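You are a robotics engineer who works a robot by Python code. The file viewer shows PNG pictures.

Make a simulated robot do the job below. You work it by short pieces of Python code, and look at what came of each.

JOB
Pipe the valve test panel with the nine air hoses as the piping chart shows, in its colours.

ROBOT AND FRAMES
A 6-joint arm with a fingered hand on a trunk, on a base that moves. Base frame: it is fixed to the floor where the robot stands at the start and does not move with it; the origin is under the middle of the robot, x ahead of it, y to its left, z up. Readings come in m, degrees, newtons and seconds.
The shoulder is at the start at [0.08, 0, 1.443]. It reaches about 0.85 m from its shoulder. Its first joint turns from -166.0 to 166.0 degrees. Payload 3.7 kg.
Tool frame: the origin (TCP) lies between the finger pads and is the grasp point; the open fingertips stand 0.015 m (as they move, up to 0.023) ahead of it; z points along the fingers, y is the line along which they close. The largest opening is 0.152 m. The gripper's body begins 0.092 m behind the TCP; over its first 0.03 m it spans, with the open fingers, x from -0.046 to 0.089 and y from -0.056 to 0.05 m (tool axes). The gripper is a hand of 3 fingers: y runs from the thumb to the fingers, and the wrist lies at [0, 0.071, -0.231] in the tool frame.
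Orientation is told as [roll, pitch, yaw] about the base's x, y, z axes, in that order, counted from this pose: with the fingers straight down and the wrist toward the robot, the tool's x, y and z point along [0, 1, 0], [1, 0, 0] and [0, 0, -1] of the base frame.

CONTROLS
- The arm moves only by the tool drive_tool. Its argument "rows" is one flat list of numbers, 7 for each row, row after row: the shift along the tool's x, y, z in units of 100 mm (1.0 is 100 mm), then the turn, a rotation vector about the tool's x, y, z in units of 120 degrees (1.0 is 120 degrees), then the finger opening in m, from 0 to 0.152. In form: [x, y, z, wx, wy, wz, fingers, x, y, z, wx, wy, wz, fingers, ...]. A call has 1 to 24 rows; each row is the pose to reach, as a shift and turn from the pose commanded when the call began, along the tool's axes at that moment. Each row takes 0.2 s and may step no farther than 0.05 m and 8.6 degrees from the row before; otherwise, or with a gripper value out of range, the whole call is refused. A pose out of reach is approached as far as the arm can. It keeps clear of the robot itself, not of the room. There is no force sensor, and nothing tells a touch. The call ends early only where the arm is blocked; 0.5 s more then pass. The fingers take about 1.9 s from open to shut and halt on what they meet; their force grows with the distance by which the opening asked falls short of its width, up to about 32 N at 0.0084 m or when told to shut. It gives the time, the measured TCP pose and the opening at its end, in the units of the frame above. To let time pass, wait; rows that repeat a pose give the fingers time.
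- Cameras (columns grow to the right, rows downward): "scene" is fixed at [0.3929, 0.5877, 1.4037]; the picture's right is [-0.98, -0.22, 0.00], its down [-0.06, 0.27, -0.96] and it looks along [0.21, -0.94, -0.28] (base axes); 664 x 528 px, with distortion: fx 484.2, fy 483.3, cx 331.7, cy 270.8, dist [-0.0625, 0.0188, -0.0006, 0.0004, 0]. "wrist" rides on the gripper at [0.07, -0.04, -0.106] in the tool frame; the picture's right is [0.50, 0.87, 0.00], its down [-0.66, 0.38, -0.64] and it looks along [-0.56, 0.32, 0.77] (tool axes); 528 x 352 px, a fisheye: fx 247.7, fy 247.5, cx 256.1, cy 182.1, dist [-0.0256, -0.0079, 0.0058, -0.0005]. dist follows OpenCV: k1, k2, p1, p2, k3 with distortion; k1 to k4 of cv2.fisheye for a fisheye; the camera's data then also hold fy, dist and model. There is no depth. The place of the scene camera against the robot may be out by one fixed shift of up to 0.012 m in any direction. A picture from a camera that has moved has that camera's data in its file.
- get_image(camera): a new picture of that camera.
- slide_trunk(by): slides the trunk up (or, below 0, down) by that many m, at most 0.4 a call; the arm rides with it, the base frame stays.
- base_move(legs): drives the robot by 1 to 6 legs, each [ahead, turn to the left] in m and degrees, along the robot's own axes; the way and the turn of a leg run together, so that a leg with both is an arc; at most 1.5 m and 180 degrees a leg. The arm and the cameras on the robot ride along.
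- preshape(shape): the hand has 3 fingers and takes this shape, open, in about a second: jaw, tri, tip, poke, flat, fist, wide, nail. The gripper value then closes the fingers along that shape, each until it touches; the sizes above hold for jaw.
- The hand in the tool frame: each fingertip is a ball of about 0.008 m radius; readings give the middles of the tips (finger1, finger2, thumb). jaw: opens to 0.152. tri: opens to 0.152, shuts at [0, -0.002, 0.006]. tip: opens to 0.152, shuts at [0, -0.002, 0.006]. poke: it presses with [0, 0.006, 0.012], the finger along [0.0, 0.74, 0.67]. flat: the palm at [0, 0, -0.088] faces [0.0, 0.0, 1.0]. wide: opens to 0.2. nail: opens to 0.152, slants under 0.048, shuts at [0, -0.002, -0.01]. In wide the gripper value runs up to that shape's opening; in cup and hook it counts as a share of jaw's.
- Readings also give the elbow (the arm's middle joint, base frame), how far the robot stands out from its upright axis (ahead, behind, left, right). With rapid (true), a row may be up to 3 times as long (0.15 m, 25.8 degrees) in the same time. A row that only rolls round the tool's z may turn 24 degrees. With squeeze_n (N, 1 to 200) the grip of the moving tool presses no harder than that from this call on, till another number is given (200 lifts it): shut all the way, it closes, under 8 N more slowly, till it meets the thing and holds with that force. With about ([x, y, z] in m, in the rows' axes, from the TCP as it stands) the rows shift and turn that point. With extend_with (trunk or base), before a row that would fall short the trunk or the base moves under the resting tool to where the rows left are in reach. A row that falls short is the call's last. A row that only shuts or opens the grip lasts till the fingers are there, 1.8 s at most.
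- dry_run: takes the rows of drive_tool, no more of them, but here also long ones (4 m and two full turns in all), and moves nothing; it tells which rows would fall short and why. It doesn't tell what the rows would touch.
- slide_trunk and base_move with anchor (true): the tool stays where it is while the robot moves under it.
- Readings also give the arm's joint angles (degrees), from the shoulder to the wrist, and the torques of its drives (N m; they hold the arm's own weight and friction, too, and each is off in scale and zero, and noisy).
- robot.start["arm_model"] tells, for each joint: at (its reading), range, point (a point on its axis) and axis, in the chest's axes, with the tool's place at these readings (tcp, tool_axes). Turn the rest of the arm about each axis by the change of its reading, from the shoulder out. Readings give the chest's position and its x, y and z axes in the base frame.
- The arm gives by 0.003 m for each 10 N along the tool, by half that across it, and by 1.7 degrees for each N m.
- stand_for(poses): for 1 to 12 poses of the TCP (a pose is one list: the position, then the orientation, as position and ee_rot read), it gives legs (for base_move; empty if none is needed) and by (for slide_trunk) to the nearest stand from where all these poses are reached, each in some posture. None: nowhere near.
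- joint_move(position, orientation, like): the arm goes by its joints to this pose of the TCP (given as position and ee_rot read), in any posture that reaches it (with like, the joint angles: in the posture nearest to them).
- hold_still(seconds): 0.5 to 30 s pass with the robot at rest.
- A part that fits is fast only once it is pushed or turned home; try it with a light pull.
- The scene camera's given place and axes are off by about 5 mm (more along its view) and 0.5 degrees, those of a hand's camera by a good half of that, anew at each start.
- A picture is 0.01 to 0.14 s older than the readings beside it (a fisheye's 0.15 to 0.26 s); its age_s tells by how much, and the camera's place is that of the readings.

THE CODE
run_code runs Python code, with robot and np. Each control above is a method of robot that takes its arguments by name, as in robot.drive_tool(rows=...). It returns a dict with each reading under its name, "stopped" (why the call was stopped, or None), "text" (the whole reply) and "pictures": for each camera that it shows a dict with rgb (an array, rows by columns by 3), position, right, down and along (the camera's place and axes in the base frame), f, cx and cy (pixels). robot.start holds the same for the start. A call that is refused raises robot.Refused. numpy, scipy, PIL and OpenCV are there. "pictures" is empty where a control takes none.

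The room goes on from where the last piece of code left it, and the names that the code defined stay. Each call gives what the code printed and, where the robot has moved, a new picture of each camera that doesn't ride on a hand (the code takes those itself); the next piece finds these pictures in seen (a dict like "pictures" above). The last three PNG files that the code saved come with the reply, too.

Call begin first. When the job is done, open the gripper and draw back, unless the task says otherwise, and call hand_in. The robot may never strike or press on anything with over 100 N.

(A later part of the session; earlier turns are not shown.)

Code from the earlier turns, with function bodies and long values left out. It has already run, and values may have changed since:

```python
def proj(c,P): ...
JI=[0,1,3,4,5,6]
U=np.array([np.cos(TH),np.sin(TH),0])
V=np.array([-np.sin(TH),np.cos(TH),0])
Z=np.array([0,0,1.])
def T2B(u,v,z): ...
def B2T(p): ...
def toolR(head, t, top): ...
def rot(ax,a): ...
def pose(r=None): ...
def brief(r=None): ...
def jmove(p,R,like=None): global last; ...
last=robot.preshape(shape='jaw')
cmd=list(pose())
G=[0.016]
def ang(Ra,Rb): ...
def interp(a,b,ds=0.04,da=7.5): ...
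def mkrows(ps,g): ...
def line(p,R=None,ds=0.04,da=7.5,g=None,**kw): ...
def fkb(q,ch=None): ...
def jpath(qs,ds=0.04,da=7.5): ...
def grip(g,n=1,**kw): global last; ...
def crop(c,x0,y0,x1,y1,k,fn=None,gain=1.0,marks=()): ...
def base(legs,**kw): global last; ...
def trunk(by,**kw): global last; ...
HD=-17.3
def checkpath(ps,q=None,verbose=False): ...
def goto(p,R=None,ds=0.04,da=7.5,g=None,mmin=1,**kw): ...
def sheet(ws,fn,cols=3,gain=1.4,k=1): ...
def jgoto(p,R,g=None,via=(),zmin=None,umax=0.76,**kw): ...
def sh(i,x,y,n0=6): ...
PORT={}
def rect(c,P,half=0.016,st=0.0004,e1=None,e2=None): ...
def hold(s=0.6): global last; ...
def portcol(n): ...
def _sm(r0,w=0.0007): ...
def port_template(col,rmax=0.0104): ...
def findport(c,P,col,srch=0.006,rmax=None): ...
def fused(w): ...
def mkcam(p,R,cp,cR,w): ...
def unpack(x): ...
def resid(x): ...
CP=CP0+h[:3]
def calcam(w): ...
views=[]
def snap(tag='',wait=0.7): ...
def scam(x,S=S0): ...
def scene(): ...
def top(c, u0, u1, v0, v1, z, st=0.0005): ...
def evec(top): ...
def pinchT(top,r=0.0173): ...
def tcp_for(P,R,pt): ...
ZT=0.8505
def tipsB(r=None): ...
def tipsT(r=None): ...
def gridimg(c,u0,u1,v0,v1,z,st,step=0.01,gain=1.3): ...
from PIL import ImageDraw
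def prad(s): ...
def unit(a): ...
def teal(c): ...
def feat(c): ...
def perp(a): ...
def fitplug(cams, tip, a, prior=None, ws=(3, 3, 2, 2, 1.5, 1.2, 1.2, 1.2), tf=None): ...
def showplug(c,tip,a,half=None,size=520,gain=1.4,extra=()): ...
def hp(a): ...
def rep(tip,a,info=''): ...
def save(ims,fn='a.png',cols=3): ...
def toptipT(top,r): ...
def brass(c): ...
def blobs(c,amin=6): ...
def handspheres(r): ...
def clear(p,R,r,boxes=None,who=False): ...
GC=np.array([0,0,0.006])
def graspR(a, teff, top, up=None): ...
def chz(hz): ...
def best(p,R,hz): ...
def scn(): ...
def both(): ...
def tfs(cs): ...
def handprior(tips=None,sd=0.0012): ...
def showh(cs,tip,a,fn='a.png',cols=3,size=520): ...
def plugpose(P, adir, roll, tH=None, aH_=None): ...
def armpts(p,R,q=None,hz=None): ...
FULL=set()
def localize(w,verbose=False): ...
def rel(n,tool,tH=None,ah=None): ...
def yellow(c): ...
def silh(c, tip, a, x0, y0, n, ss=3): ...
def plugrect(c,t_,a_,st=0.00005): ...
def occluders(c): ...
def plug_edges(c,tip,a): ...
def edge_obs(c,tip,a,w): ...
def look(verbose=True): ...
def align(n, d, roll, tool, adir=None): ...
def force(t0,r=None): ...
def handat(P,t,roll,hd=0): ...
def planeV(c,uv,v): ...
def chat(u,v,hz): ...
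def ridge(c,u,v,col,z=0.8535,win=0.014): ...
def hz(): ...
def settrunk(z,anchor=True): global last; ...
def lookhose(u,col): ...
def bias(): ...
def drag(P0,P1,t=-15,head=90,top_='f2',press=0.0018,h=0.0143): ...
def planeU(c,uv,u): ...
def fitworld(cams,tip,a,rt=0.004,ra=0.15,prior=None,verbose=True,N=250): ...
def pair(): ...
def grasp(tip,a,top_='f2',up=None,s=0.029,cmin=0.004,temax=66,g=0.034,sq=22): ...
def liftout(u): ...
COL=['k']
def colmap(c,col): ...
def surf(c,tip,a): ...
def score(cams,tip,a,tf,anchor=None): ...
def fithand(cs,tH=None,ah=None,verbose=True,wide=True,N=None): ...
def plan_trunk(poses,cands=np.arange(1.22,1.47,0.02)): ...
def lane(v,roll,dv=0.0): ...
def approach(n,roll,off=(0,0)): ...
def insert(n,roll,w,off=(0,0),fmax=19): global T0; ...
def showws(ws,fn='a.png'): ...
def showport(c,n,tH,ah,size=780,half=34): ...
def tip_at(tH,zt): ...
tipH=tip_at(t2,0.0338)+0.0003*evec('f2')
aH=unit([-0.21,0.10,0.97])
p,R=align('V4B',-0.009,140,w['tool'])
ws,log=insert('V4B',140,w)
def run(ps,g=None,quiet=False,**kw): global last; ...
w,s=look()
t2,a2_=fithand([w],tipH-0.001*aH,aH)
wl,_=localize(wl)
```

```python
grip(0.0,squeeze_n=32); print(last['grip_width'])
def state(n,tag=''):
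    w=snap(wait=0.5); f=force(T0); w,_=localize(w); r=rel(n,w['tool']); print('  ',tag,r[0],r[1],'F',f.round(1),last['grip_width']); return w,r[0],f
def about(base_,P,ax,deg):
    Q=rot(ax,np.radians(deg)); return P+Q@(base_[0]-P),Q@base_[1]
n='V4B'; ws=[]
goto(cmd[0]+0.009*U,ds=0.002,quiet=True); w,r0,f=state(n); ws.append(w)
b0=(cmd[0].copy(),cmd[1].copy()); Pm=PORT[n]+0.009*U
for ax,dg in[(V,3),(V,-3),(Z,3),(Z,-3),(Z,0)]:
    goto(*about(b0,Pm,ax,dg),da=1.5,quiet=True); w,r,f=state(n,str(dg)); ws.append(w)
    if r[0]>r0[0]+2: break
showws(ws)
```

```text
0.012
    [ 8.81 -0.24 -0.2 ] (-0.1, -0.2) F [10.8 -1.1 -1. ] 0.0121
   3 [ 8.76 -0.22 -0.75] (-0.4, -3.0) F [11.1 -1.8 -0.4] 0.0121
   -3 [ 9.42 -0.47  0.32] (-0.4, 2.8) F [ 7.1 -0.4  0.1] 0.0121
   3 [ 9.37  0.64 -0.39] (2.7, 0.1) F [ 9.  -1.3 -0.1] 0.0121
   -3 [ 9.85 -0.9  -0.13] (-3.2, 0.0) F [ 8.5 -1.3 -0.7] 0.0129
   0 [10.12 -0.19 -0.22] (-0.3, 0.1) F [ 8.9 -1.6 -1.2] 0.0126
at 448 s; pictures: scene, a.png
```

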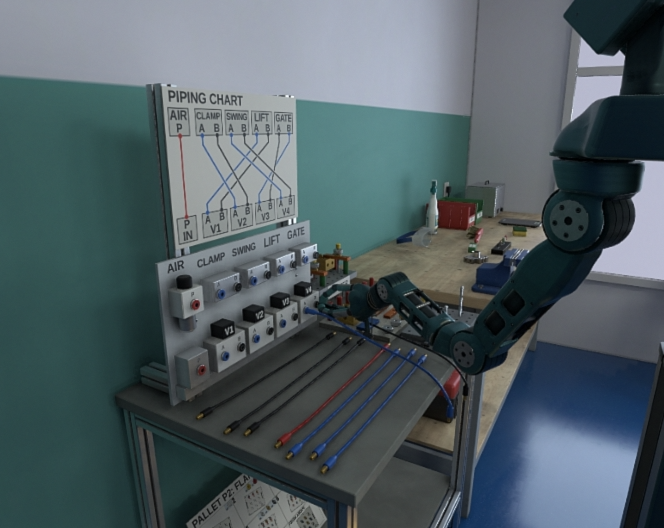

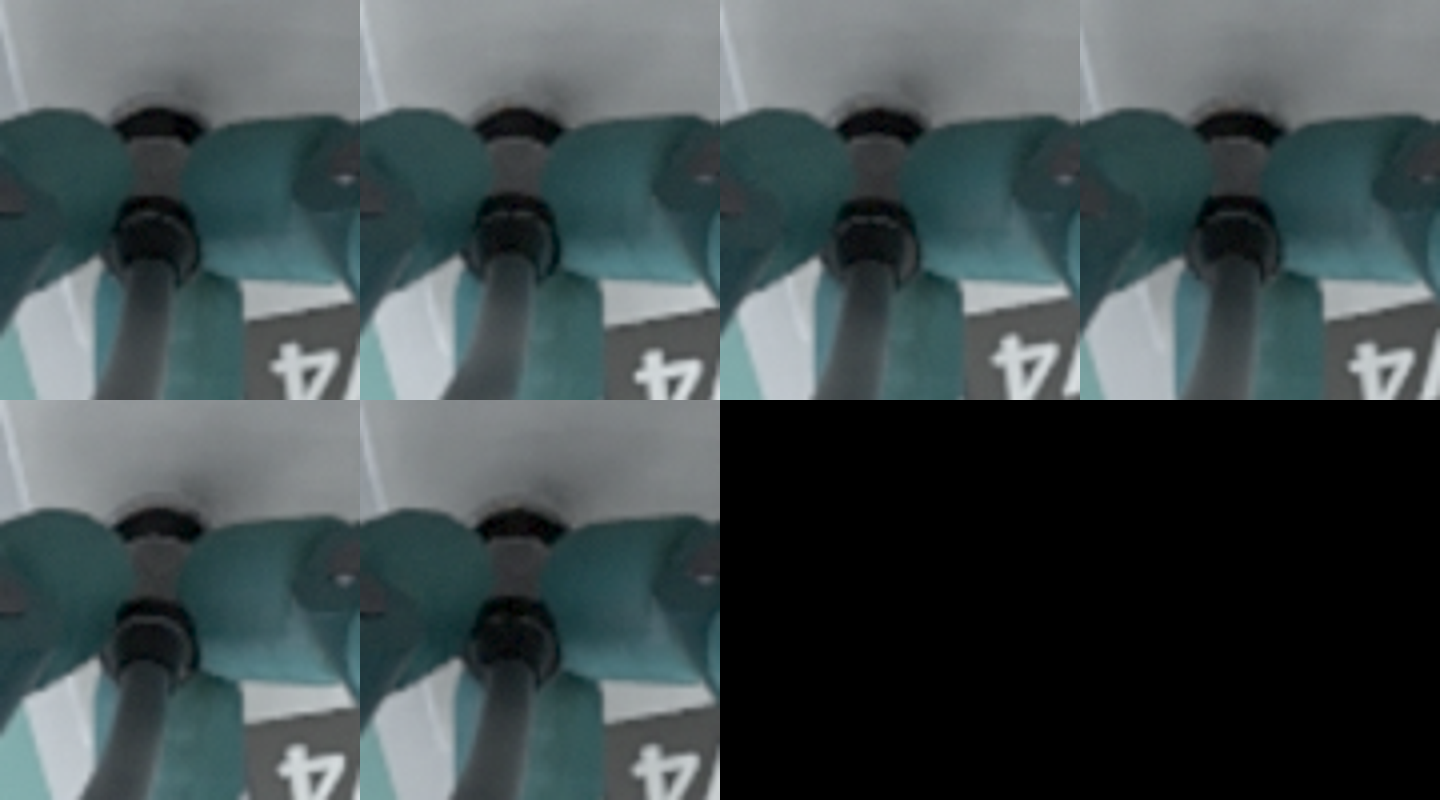

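```python
ws=[]
for k in range(7):
    goto(cmd[0]+0.002*U,quiet=True); w,r,f=state(n); ws.append(w)
    if f[0]>25 or r[0]>16: break
showws(ws)
s=scene(); m=proj(s,PORT[n])[0].astype(int); crop(s,m[0]-25,m[1]-20,m[0]+35,m[1]+20,16,'b.png',1.6)
```

```text
[10.35 -0.26 -0.19] (-0.3, 0.2) F [11.4 -1.4 -1.5] 0.013
    [10.68 -0.18 -0.19] (-0.4, 0.1) F [13.9 -1.6 -1.1] 0.0131
    [11.25 -0.25 -0.31] (-0.4, 0.1) F [17.2 -2.6 -1.2] 0.0131
    [13.25 -0.41 -0.15] (-0.4, 0.0) F [17.9 -2.4 -1.3] 0.0132
    [13.2  -0.58 -0.01] (-0.4, -0.0) F [21.1 -2.9 -1.9] 0.0132
    [13.37 -0.56  0.02] (-0.5, -0.1) F [23.3 -2.9 -1.6] 0.0133
    [13.78 -0.42  0.01] (-0.4, -0.1) F [24.9 -3.4 -0.8] 0.0133
at 459 s; pictures: scene, a.png, b.png
```

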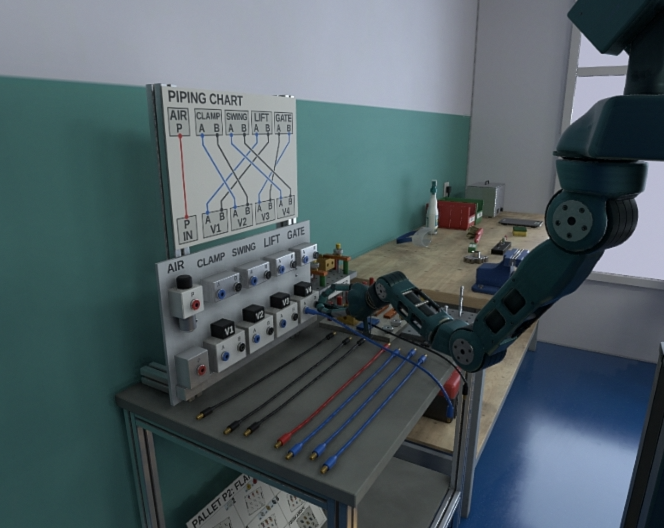

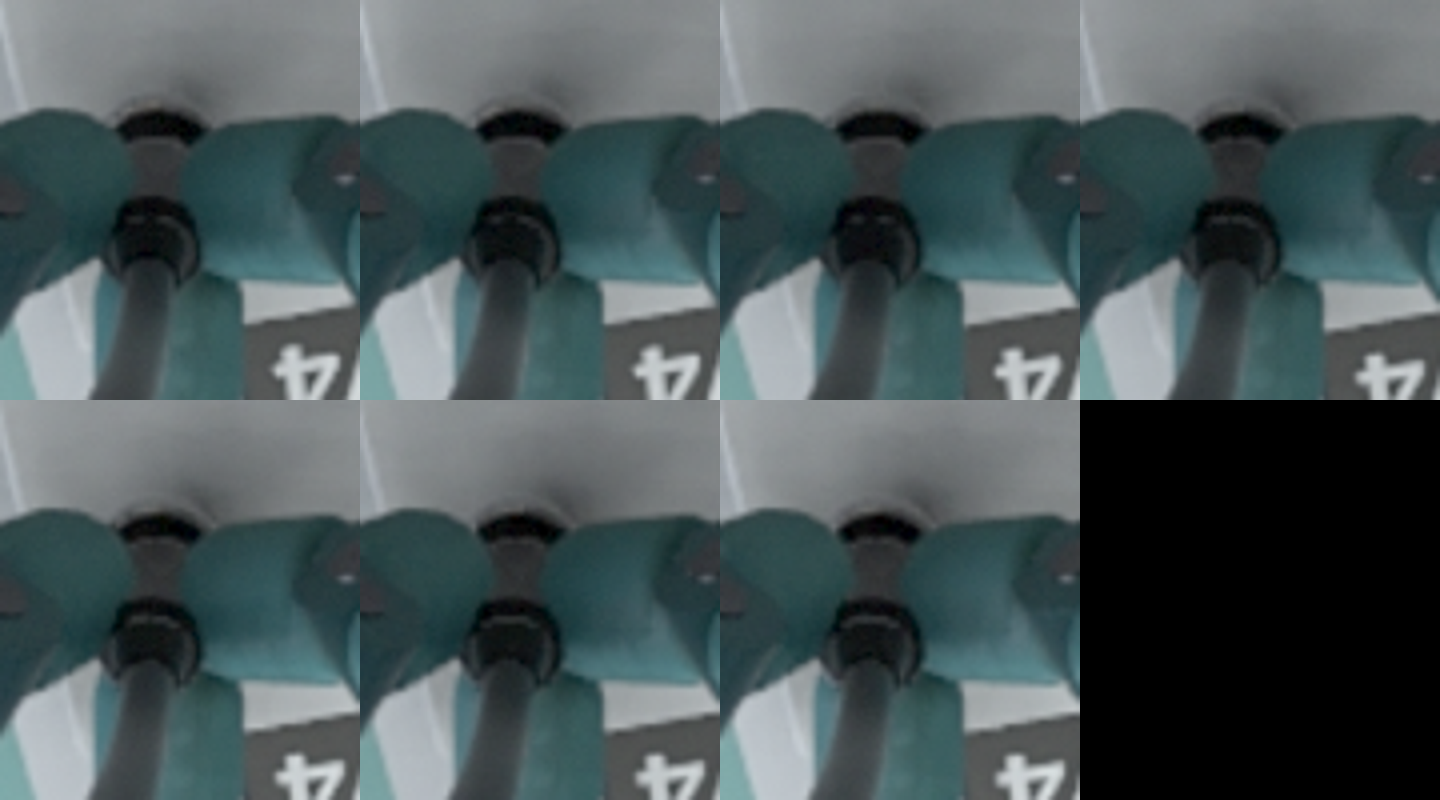

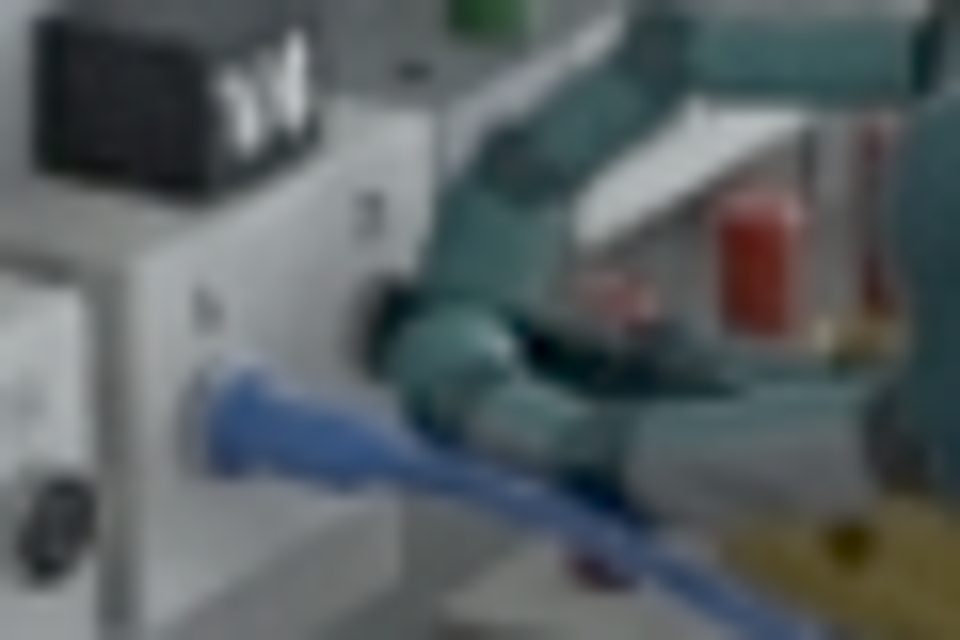

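```python
def pulltest(n,fp=6):
    hold(0.5); e=(cmd[0]-pose()[0])@U
    goto(cmd[0]-(e-0.0005)*U,ds=0.004,quiet=True); w,r0,f=state(n,'rest')
    for k in range(6):
        goto(cmd[0]-0.002*U,quiet=True); w,r,f=state(n,'pull')
        if f[0]<-fp or r[0]<r0[0]-4: break
    ok=f[0]<-fp and r[0]>r0[0]-3.2
    goto(cmd[0]+0.0008*abs(f[0])*U,ds=0.004,quiet=True); print('HOLDS' if ok else 'LOOSE'); return ok
pulltest(n)
grip(0.04,squeeze_n=200); FULL.add(n); P=PORT[n]
goto(*handat(P-0.03*U+0.004*Z,72,145),ds=0.008,quiet=True)
goto(*handat(P-0.045*U+0.05*Z,60,150),ds=0.01,quiet=True)
goto(*handat(P-0.08*U+0.08*Z+0.04*V,55,150),ds=0.02,quiet=True)
for t,h,tp in[(40,-60,30),(50,-50,30),(60,-45,30),(35,-90,30),(30,0,150),(50,-30,60)]: print(t,h,tp,best(*handat(P-0.07*U+0.07*V+0.06*Z,t,tp,h),hz()),best(*handat(P-0.07*U+0.07*V+0.06*Z,t,tp,h),1.42))
w,s=look()
save([showplug(c,PORT[n]+0.013*U,U,size=520) for c in(w,s)]+[showplug(w,PORT['V4A']+0.013*U,U,size=520)])
```

```text
rest [12.83 -0.07 -0.15] (-0.3, 0.3) F [ 3.4 -0.1 -0.3] 0.0131
   pull [12.34  0.07 -0.28] (-0.4, 0.3) F [-1.8  0.6 -0.6] 0.0127
   pull [12.04  0.16 -0.36] (-0.3, 0.3) F [-4.8 -0.1 -0.5] 0.0127
   pull [11.84  0.2  -0.29] (-0.2, 0.4) F [-7.1 -0.1 -0.9] 0.0126
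HOLDS
40 -60 30 [11, 41, 95, 10, -100, 102] [11, 30, 82, 11, -76, 98]
50 -50 30 [12, 34, 103, 11, -96, 89] [12, 23, 88, 12, -71, 84]
60 -45 30 [11, 27, 108, 10, -88, 80] [11, 17, 91, 12, -61, 74]
35 -90 30 [7, 49, 80, -6, -94, 130] [7, 40, 67, -7, -71, 133]
30 0 150 [13, 47, 87, -35, -114, -83] [13, 36, 75, -32, -95, -70]
50 -30 60 None [17, 27, 86, 15, -95, 39]
   loc ['V3B', 'V3A', 'V2B', 'V2A', 'GATEB', 'LIFTB', 'SWINGA'] [ 0.55 -0.25  0.42] [ 0.06 -0.02  0.01] res 0.12
at 472 s; pictures: scene, a.png
```

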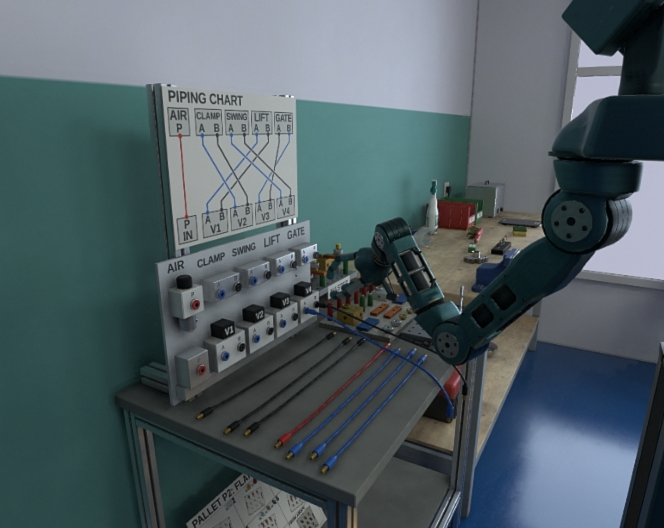

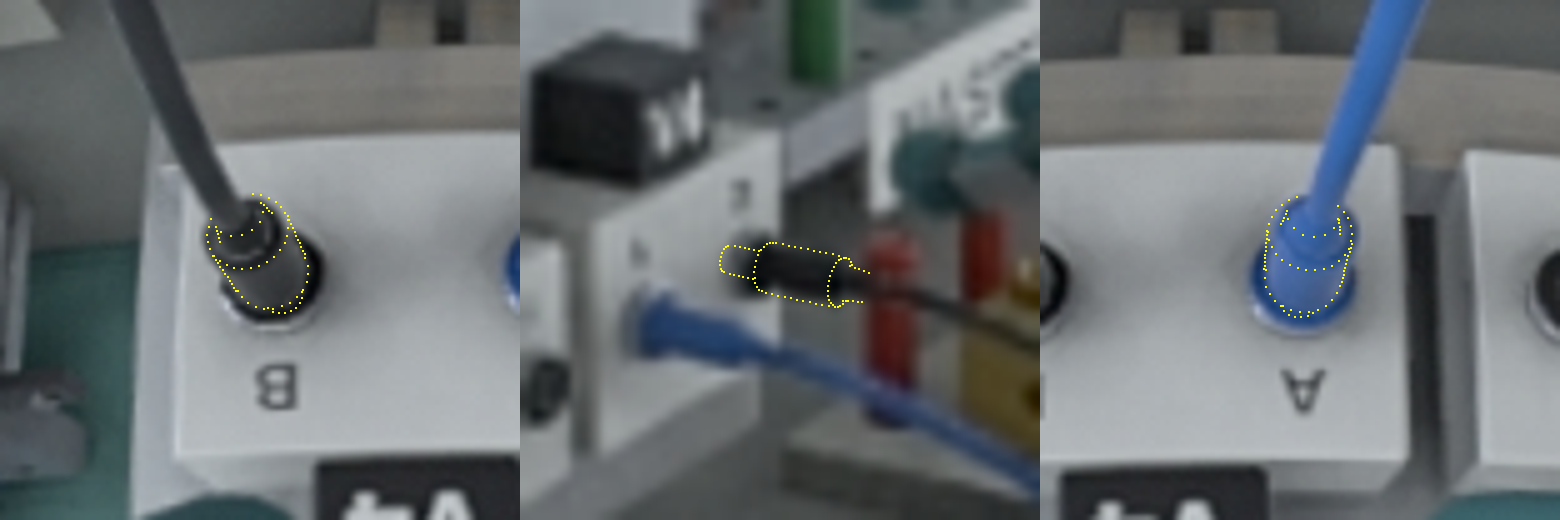

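```python
def safe(wps,r,ds=0.02,da=6,cmin=0.008):
    prev=tuple(cmd); ps=[]
    for wp in wps: ps+=interp(prev,wp,ds,da); prev=wp
    c=min(clear(p,R,r) for p,R in ps); m,qs=checkpath(ps)
    if c<cmin or m<1: print('clear',c,'margin',m,None if qs is None else qs[::3][:,JI].round(0)); raise RuntimeError('unsafe')
    return run(ps,quiet=True)
settrunk(1.38)
safe([handat(T2B(0.74,-0.25,1.03),60,90,-5),handat(T2B(0.74,-0.25,1.02),60,30,-40),handat(T2B(0.75,-0.28,1.0),40,30,-85)],0.028)
w,s=look(); print(B2T(w['position']))
m=proj(w,PORT['V4B']*0.5+PORT['V4A']*0.5-0.015*U)[0].astype(int)
crop(w,m[0]-60,max(0,m[1]-50),m[0]+60,max(0,m[1]-50)+100,10,'a.png',1.6,proj(w,[PORT[k]-d*U for k in('V4A','V4B') for d in(0,0.024)]))
```

```text
[ 0.8148 -0.235   1.1103]
at 483 s; pictures: scene, a.png
```

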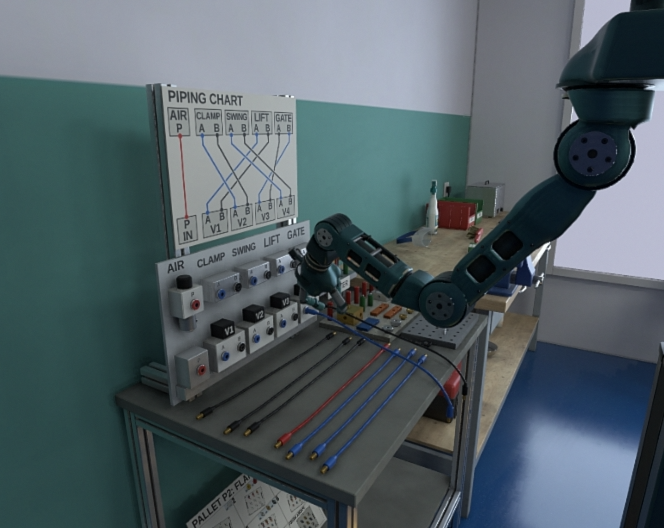

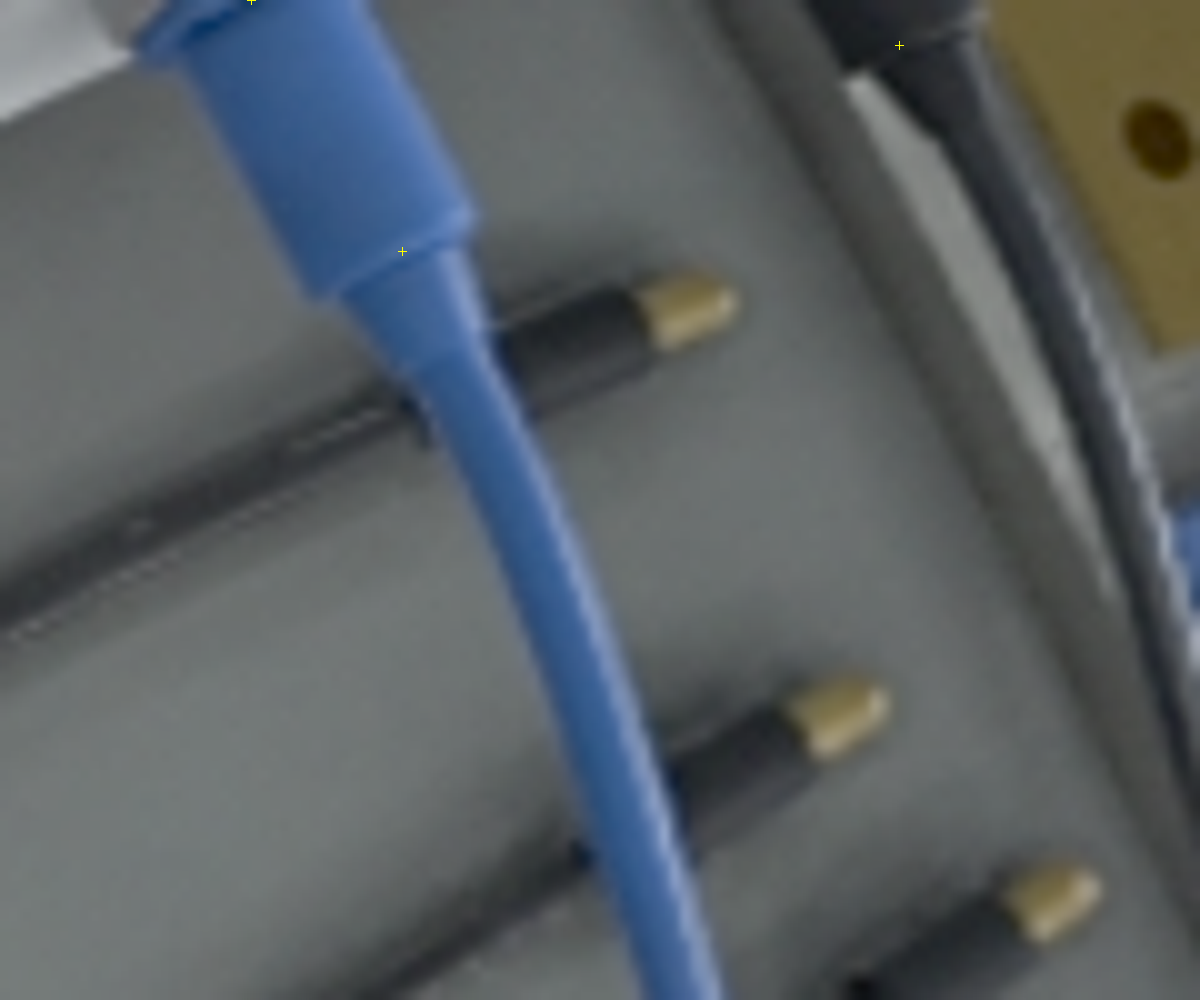

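```python
def baseto(u):
    b=last['robot x, y, heading']; d=u-B2T([b[0],b[1],0])[0]
    if abs(d)>0.005: base([[float(d),0]])
safe([handat(T2B(0.71,-0.22,1.04),60,30,-40),handat(T2B(0.70,-0.15,1.05),62,90,0),handat(T2B(0.68,-0.1,1.04),50,150,30),handat(T2B(0.68,0.0,0.98),20,150,80)],0.028)
baseto(0.178)
def fetch1(u,vt,col,over=0.203):
    COL[0]=col
    a=unit(V*np.cos(1.0)-Z*np.sin(1.0)); R=graspR(a,54,'f2'); Rd=toolR(HD+90,-15,'f2')
    m,z=plan_trunk([(tcp_for(T2B(u,0.157,0.805),R,GC),R),(T2B(u,0.18,0.85),R),(T2B(u,vt-0.1,0.87),Rd),(T2B(u,0.1,0.87),Rd),(T2B(u,0.18,0.92),toolR(HD+90,35,'f2'))],np.arange(1.14,1.45,0.02)); print('trunk',z,m)
    goto(T2B(u,0.0,0.93),toolR(HD+90,5,'f2'),quiet=True); settrunk(z)
    v0=vt-0.102; w0,w1=drag(T2B(u,v0,ZT),T2B(u,v0+over-vt,ZT))
    s0=scene(); grip(0.045)
    goto(T2B(u,0.15,0.885),toolR(HD+90,-10,'f2'),quiet=True); w,s=pair()
    tip,a=fitworld([w,s0],T2B(u,0.170,0.780),unit(V*np.cos(1.0)-Z*np.sin(1.0)),rt=0.009,prior=lambda t,a:np.array([(t@U-u)/0.006,(a@U)/0.12]),N=700)
    save([showplug(c,tip,a) for c in(w,s0)]+[np.array(crop(w1,170,20,350,200,3,None,1.4).resize((520,520)))])
    return tip,a
tip,a=fetch1(0.7300,0.086,'k')
```

```text
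clear 0.03364581862501863 margin -1.3827945148724723 [[   1.   29.   92.  -10.  -83.  124.]
 [  -1.   20.  106.   -6.  -83.  110.]
 [  -1.   13.  117.    0.  -82.   95.]
 [   0.    8.  123.    7.  -84.   78.]
 [   0.    7.  125.    8.  -91.   62.]
 [   1.    7.  126.    9.  -98.   45.]
 [   1.    8.  127.    7. -105.   29.]
 [   1.   10.  127.    3. -112.   12.]
 [   0.   11.  127.   -2. -116.   -6.]
 [  -1.   10.  128.   -8. -114.  -24.]
 [  -1.    9.  128.  -13. -110.  -42.]
 [  -2.    9.  129.  -17. -106.  -59.]
 [  -4.    9.  129.  -20. -101.  -75.]
 [  -6.   12.  125.  -19.  -99.  -90.]
 [  -9.   16.  118.  -17.  -99. -104.]
 [ -13.   21.  109.  -17.  -98. -116.]]
Traceback (most recent call last):
  File "code79", line 5, in <module>
    safe([handat(T2B(0.71,-0.22,1.04),60,30,-40),handat(T2B(0.70,-0.15,1.05),62,90,0),handat(T2B(0.68,-0.1,1.04),50,150,30),handat(T2B(0.68,0.0,0.98),20,150,80)],0.028)
    ~~~~^^^^^^^^^^^^^^^^^^^^^^^^^^^^^^^^^^^^^^^^^^^^^^^^^^^^^^^^^^^^^^^^^^^^^^^^^^^^^^^^^^^^^^^^^^^^^^^^^^^^^^^^^^^^^^^^^^^^^^^^^^^^^^^^^^^^^^^^^^^^^^^^^^^^^^^^^^^^^^^^
  File "code78", line 6, in safe
    if c<cmin or m<1: print('clear',c,'margin',m,None if qs is None else qs[::3][:,JI].round(0)); raise RuntimeError('unsafe')
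                                                                                                  ^^^^^^^^^^^^^^^^^^^^^^^^^^^^
RuntimeError: unsafe
at 483 s; pictures: none, as the robot has not moved
```

```python
safe([handat(T2B(0.72,-0.22,1.04),65,30,-40),handat(T2B(0.72,-0.15,1.05),72,90,0),handat(T2B(0.70,-0.1,1.04),55,150,30),handat(T2B(0.69,0.0,0.98),20,150,80)],0.028)
baseto(0.178)
def fetch1(u,vt,col,over=0.203):
    COL[0]=col
    a=unit(V*np.cos(1.0)-Z*np.sin(1.0)); R=graspR(a,54,'f2'); Rd=toolR(HD+90,-15,'f2')
    m,z=plan_trunk([(tcp_for(T2B(u,0.157,0.805),R,GC),R),(T2B(u,0.18,0.85),R),(T2B(u,vt-0.1,0.87),Rd),(T2B(u,0.1,0.87),Rd),(T2B(u,0.18,0.92),toolR(HD+90,35,'f2'))],np.arange(1.14,1.45,0.02)); print('trunk',z,m)
    goto(T2B(u,0.0,0.93),toolR(HD+90,5,'f2'),quiet=True); settrunk(z)
    v0=vt-0.102; w0,w1=drag(T2B(u,v0,ZT),T2B(u,v0+over-vt,ZT))
    s0=scene(); grip(0.045)
    goto(T2B(u,0.15,0.885),toolR(HD+90,-10,'f2'),quiet=True); w,s=pair()
    tip,a=fitworld([w,s0],T2B(u,0.170,0.780),unit(V*np.cos(1.0)-Z*np.sin(1.0)),rt=0.009,prior=lambda t,a:np.array([(t@U-u)/0.006,(a@U)/0.12]),N=700)
    save([showplug(c,tip,a) for c in(w,s0)]+[np.array(crop(w1,170,20,350,200,3,None,1.4).resize((520,520)))])
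    return tip,a
tip,a=fetch1(0.7300,0.086,'k')
```

```text
base T [ 0.1758 -0.1506  0.    ] -16.9 None
t 494.7 stop None T [ 0.7232 -0.0021  0.9871] rpy [-17.4, -9.7, 124.2] g 0.0406 q [-15.4, 26.5, 0.0, 100.3, -16.4, -96.3, -124.4]
trunk 1.22 14.063091898920758
press [ 0.7309 -0.017   0.8648] [-0.2 -0.2 -0.4]
end [0.7312 0.1015 0.8628] [-0.8  0.7  1.6]
   fit 143.3 [0.7306 0.1689 0.7853] (90.6, -57.5) {'n': [77, 76], 'rms': 0.4662276371835724}
   fit 143.3 [0.7306 0.1689 0.7853] (90.6, -57.5) {'n': [78, 76], 'rms': 0.470852460800435}
   fit 143.2 [0.7306 0.1689 0.7853] (90.5, -57.5) {'n': [78, 76], 'rms': 0.46964017513687195}
at 516 s; pictures: scene, a.png
```

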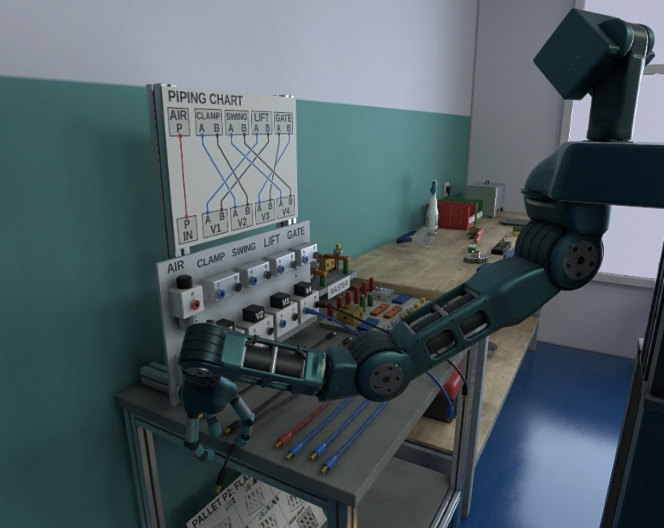

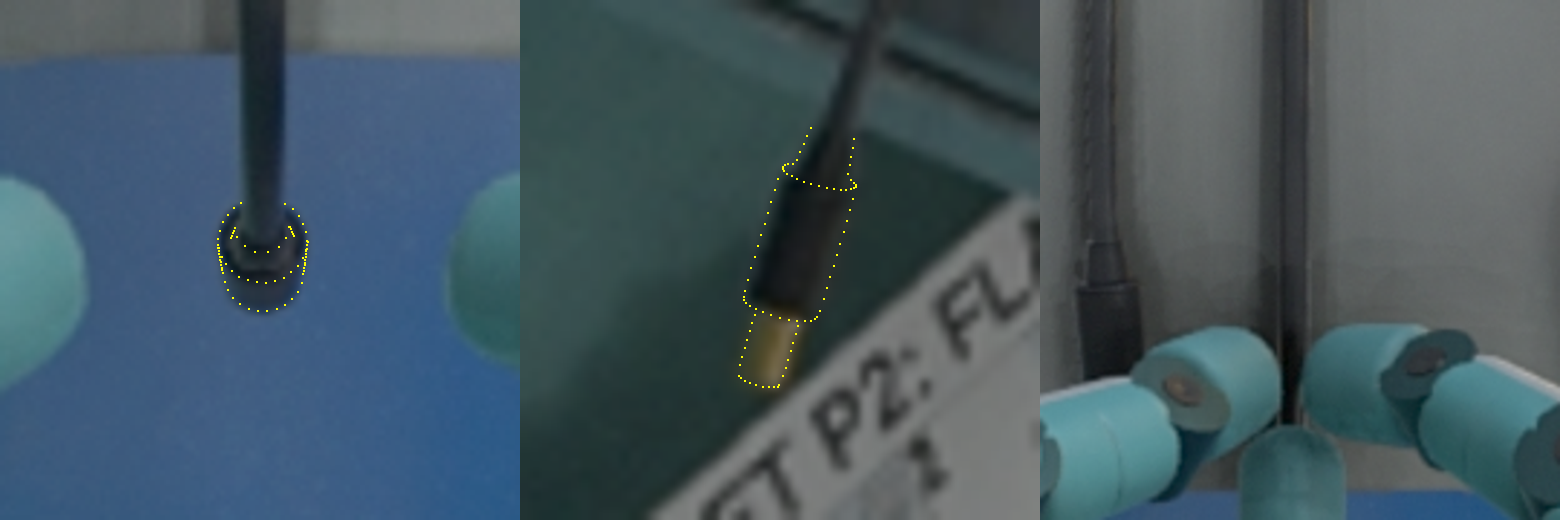

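```python
def fetch2(tip,a):
    global tipH,aH
    u=tip@U; ws=grasp(tip,a,sq=25)
    if not 0.008<last['grip_width']<0.016: raise RuntimeError('odd grip')
    goto(cmd[0]+0.02*V+0.03*Z,ds=0.008,quiet=True)
    goto(T2B(min(u,0.72),0.18,0.92),toolR(HD+90,35,'f2'),ds=0.015,da=5,quiet=True)
    if hz()<1.3: settrunk(1.3,anchor=False)
    goto(T2B(0.67,0.19,1.02),toolR(HD+75,62,'f2'),ds=0.02,da=5,quiet=True)
    settrunk(1.45,anchor=False)
    goto(T2B(0.66,0.18,1.2),toolR(HD+45,82,'f2'),ds=0.02,da=5,quiet=True); wa,sa=pair()
    goto(T2B(0.68,0.14,1.24),toolR(HD+35,88,100),ds=0.02,da=5,quiet=True)
    goto(T2B(0.71,0.10,1.29),toolR(HD+15,88,40),ds=0.02,da=5,quiet=True); wb,sb_=pair()
    a0=unit([-0.2,0.11,1]); tipH,aH=fithand([wb,sa,sb_],GC+0.027*a0,a0); print('g',last['grip_width'])
    showh([wb,sa,sb_],tipH,aH)
fetch2(tip,a)
```

```text
teff 54 clear 0.0044 [-40, 48, 54, -40, -89, -116]
at [-1.5 -0.2 -0. ] F [ 0.1 -0.  -0.1]
g 0.0115 [[10.5, 7.6, 5.2], [-11.4, 5.1, 4.8], [0.4, -12.4, 5.1]]
   fit 162.5 [-6.6  6.1 33.2] [-0.234  0.16   0.959] {'n': [28, 63, 53], 'rms': 0.4724203239332562}
   fit 158.6 [-6.4  6.  33.2] [-0.217  0.132  0.967] {'n': [33, 64, 53], 'rms': 0.5401660519629766}
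   fit 157.4 [-6.4  6.  33.2] [-0.21   0.142  0.967] {'n': [28, 64, 51], 'rms': 0.480614729230759}
g 0.0112
at 544 s; pictures: scene, a.png
```

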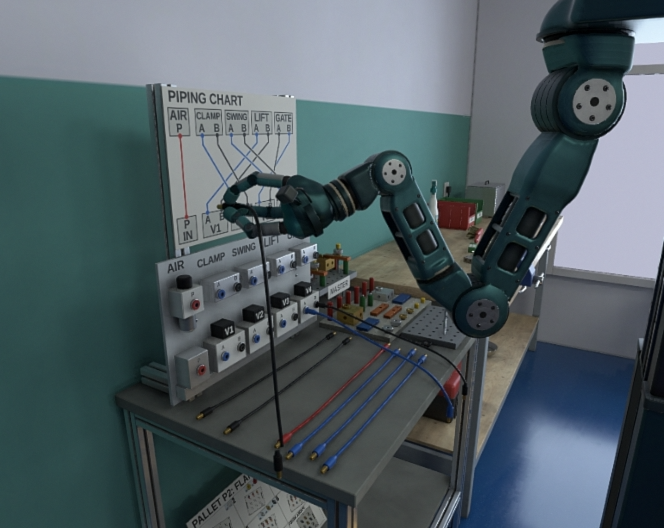

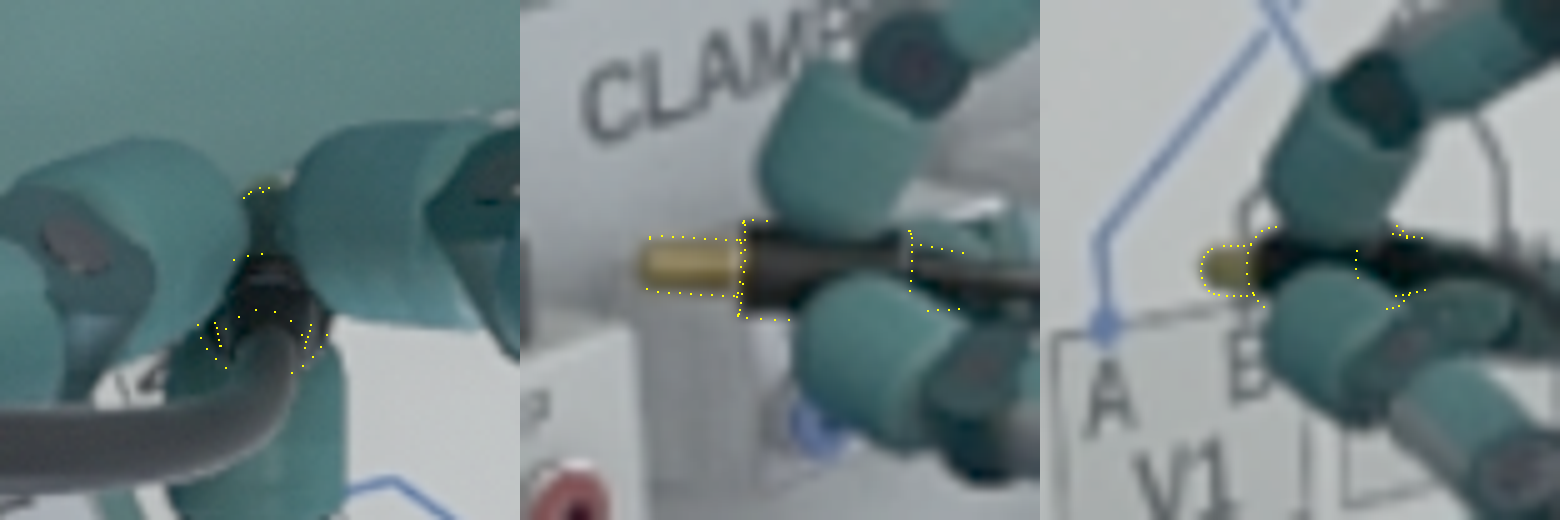

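```python
s=scene()
vs=np.arange(-0.45,0.11,0.05); print(np.c_[vs,proj(s,[T2B(0.478,v,0.854) for v in vs])].round(2).tolist())
crop(s,400,340,490,440,8,'b.png',1.6,proj(s,[T2B(0.478,v,0.854) for v in vs]))
def lane(v,roll,dv=0.0,bu=0.16):
    goto(*plugpose(T2B(0.77,max(v+dv,-0.12),1.30),U,35),ds=0.02,da=5,quiet=True)
    if v+dv<-0.12: goto(*plugpose(T2B(0.77,max(v+dv,-0.34),1.29),U,40),ds=0.02,da=5,quiet=True)
    b=last['robot x, y, heading']; d=0.225; base([[-d,0]]); hold(1.0)
    goto(*plugpose(T2B(0.77-d,v+dv,1.06),U,roll),ds=0.02,da=5,quiet=True)
    baseto(bu)
n='V3B'; lane(PORT[n]@V,120,0.025)
m,z=plan_trunk([plugpose(PORT[n]+d*U,U,140) for d in(-0.06,0.035)]); print(m,z); settrunk(z)
goto(*plugpose(PORT[n]-0.05*U+0.03*Z+0.015*V,U,140),ds=0.015,da=5,quiet=True)
w,s=approach(n,140)
t2,a2_=fithand([w,s],wide=False); print(rel(n,w['tool'],t2,a2_))
save([showport(c,n,t2,a2_,640) for c in(w,s)])
```

```text
[[-0.45, 457.8, 355.17], [-0.4, 452.04, 363.08], [-0.35, 445.87, 371.56], [-0.3, 439.23, 380.66], [-0.25, 432.06, 390.47], [-0.2, 424.3, 401.06], [-0.15, 415.89, 412.52], [-0.1, 406.73, 424.97], [-0.05, 396.72, 438.54], [-0.0, 385.75, 453.37], [0.05, 373.68, 469.64], [0.1, 360.34, 487.56]]
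base T [-0.0456 -0.152   0.    ] -16.9 None
t 556.4 stop None T [ 0.5111 -0.2544  1.2891] rpy [95.5, -41.2, -95.0] g 0.0112 q [39.8, 20.3, 0.0, 120.3, 73.3, -104.3, 12.9]
base T [ 0.1597 -0.1538  0.    ] -16.9 None
t 564.0 stop None T [ 0.7158 -0.2498  1.0627] rpy [-60.6, -58.7, 54.6] g 0.0112 q [20.3, -0.9, 0.0, 114.9, 0.4, -72.2, -43.2]
38.96079889461043 1.32
at -12 (array([-11.32,  -0.26,  -0.24]), (-0.3, -0.2))
   fit 96.4 [-1.8  3.6 33.7] [-0.112  0.07   0.991] {'n': [37, 54], 'rms': 0.5099505233909852}
   fit 95.9 [-2.3  5.9 32.7] [-0.15   0.152  0.977] {'n': [33, 57], 'rms': 0.42334443943971206}
   fit 95.9 [-2.3  5.9 32.7] [-0.149  0.153  0.977] {'n': [33, 57], 'rms': 0.4227175666484145}
(array([-12.7 ,   1.81,  -4.  ]), (1.8, -6.0))
at 579 s; pictures: scene, b.png, a.png
```

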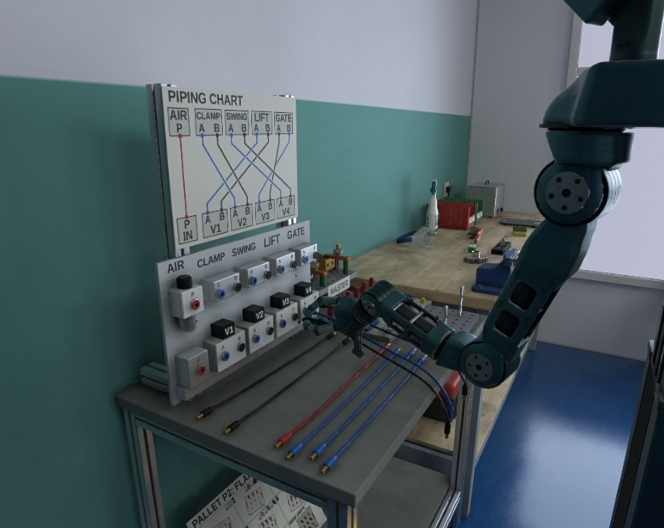

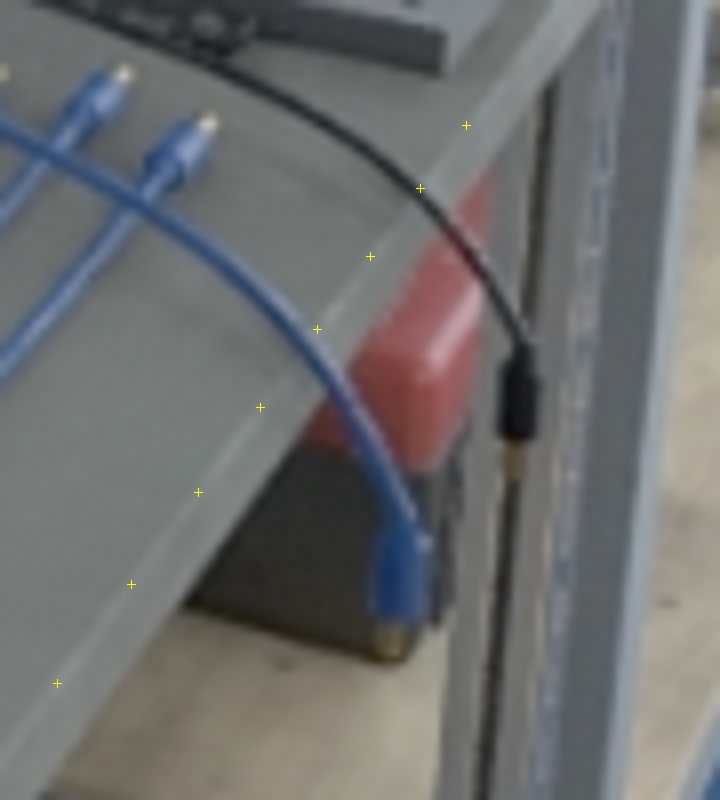

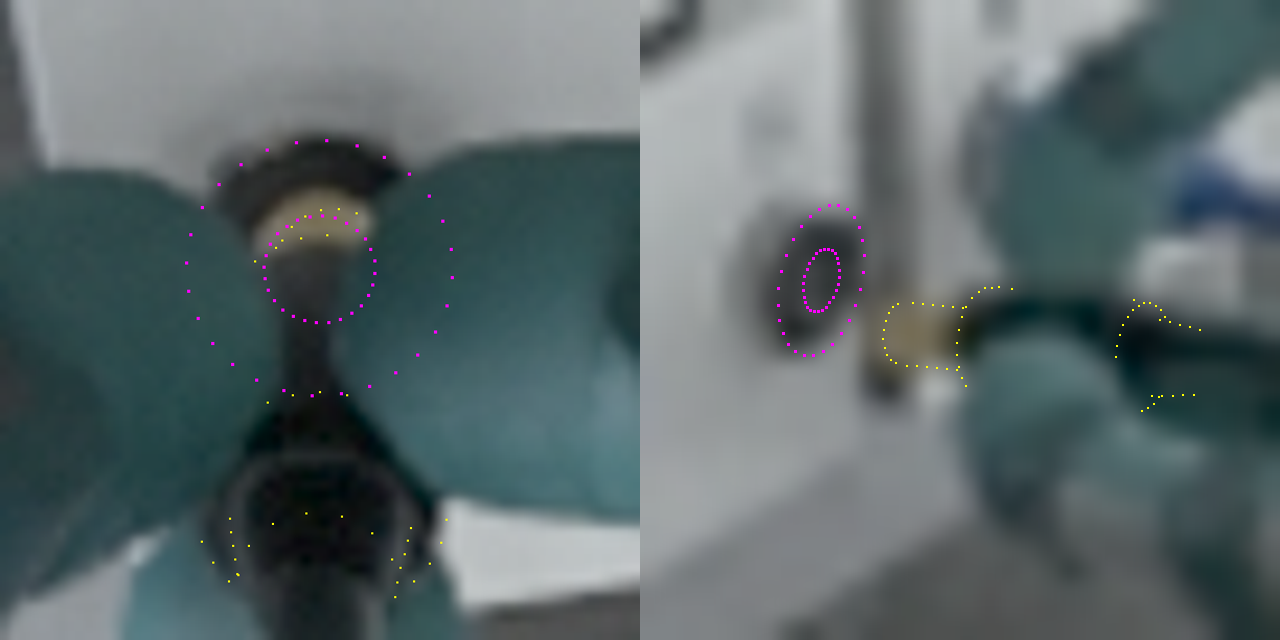

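```python
tipH,aH=fithand([w,s],t2,a2_); print(rel(n,w['tool']))
im1=[showport(c,n,tipH,aH,520) for c in(w,s)]
p,R=align(n,-0.012,140,w['tool']); goto(p,R,ds=0.004,da=3,quiet=True); w,s=look(False)
t2,a2_=fithand([w,s],wide=False); print(rel(n,w['tool'],t2,a2_), clear(*cmd,0.013))
save(im1+[showport(c,n,t2,a2_,520) for c in(w,s)],cols=2)
```

```text
fit 96.9 [-2.2  6.  32.7] [-0.143  0.154  0.978] {'n': [31, 55], 'rms': 0.40773445723364105}
   fit 95.3 [-1.7  3.6 33.7] [-0.107  0.072  0.992] {'n': [36, 54], 'rms': 0.4695687678200565}
   fit 94.7 [-1.8  3.6 33.8] [-0.108  0.071  0.992] {'n': [36, 55], 'rms': 0.4782383923251078}
(array([-12.52,   1.42,  -4.79]), (1.3, -7.7))
   fit 101.7 [-1.4  3.2 33.9] [-0.074  0.     0.997] {'n': [42, 59], 'rms': 0.4754043639520395}
   fit 100.7 [-1.4  3.2 33.9] [-0.074 -0.002  0.997] {'n': [42, 59], 'rms': 0.4656952834916475}
   fit 99.7 [-1.6  3.3 34.4] [-0.089  0.047  0.995] {'n': [35, 55], 'rms': 0.44967564133398596}
(array([-11.6 ,  -0.4 ,  -1.01]), (-2.0, -4.5)) 0.01028461330362775
at 587 s; pictures: scene, a.png
```

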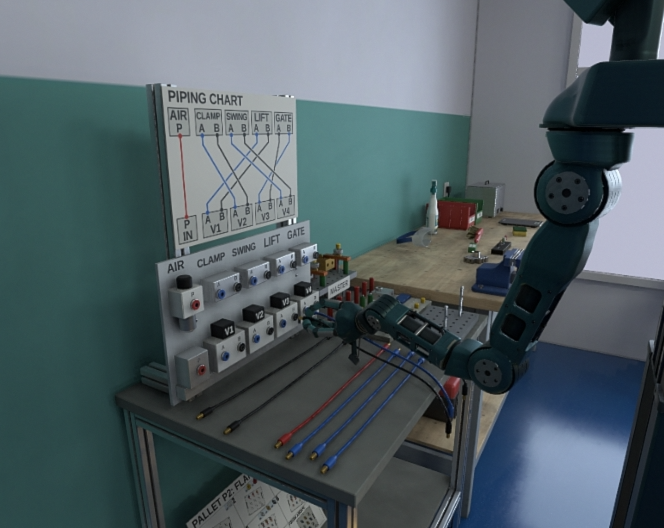

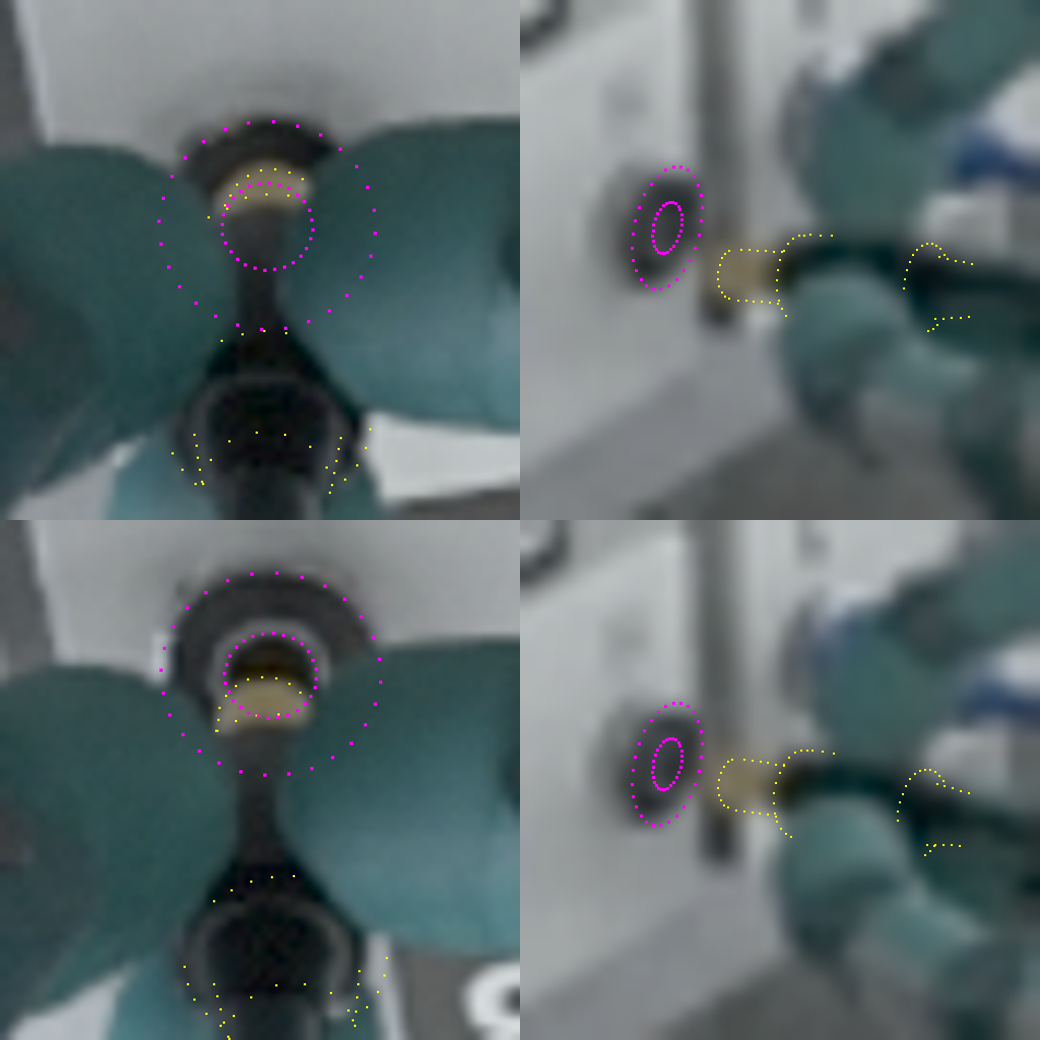

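```python
import inspect
_pe=plug_edges
def plug_edges(c,tip,a):
    X,T,K=_pe(c,tip,a)
    if c['model']=='fisheye' and unit(tip-c['position'])@a>0.75:
        m=K==2; d=X[m]-(tip-0.0133*a); X=X.copy(); X[m]=tip-0.0143*a+d*(0.0064/0.0068)
    return X,T,K
def insert(n,roll,w,off=(0,0),fmax=26):
    global T0
    o=off[0]*V+off[1]*Z
    p,R=align(n,-0.004,roll,w['tool']); goto(p+o,R,ds=0.004,quiet=True); w,s=look(False); r=rel(n,w['tool'])[0]; print('at -4',rel(n,w['tool']))
    T0=np.array(last['joint torques']); ws=[w]
    corr=-(r[1]/1000-off[0])*V-(r[2]/1000-off[1])*Z; goto(cmd[0]+0.7*corr+(-0.002-r[0]/1000)*U,quiet=True)
    log=[]; firm=False
    for k in range(24):
        goto(cmd[0]+0.002*U,quiet=True); w=snap(wait=0.5); f=force(T0); w,_=localize(w); r=rel(n,w['tool'])[0]; ws.append(w); log.append((float(round(r[0],1)),int(round(f[0]))))
        if (r[0]<2.8 and f[0]>7) or f[0]>fmax or np.hypot(f[1],f[2])>9: break
        if r[0]>3.5 and not firm: grip(0.0,squeeze_n=32); firm=True
        if r[0]>13.3 and f[0]>20: break
    print(log,'last',r,f.round(1),last['grip_width'])
    return ws,log
tipH,aH=t2,unit([-0.09,0.05,0.995])
print(clear(*plugpose(PORT[n]+0.013*U,U,115),0.013))
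p,R=align(n,-0.012,115,w['tool']); goto(p,R,ds=0.004,da=4,quiet=True); w,s=look(False)
t2,a2_=fithand([w,s],wide=False); r=rel(n,w['tool'],t2,a2_); print(r)
save([showport(c,n,t2,a2_,520) for c in(w,s)],'b.png')
if np.linalg.norm(t2-tipH)<0.0018:
    tipH=0.7*t2+0.3*tipH; aH=unit(a2_+aH)
    ws,log=insert(n,115,w); showws(ws)
```

```text
0.010907722247986093
   fit 84.7 [-1.6  3.4 34.6] [-0.078  0.065  0.995] {'n': [40, 45], 'rms': 0.47312732136605046}
   fit 83.2 [ 0.2  2.3 31.1] [-0.058  0.049  0.997] {'n': [47, 39], 'rms': 0.4830030140781873}
   fit 83.1 [-1.2  3.2 34. ] [-0.061  0.058  0.996] {'n': [38, 45], 'rms': 0.5118609977860247}
(array([-12.47,  -0.09,  -0.26]), (1.4, -0.3))
at -4 (array([-3.99,  0.06, -0.2 ]), (0.2, -0.2))
[(-0.8, 0), (0.7, 2), (1.4, 5), (4.5, 3), (5.1, 9), (5.2, 9), (6.4, 10), (7.0, 15), (8.1, 16), (11.7, 14), (12.4, 16), (12.6, 19), (12.7, 23), (12.8, 25), (13.3, 30)] last [13.29  0.25 -1.61] [29.9 -2.7  0.1] 0.0119
at 611 s; pictures: scene, b.png, a.png
```

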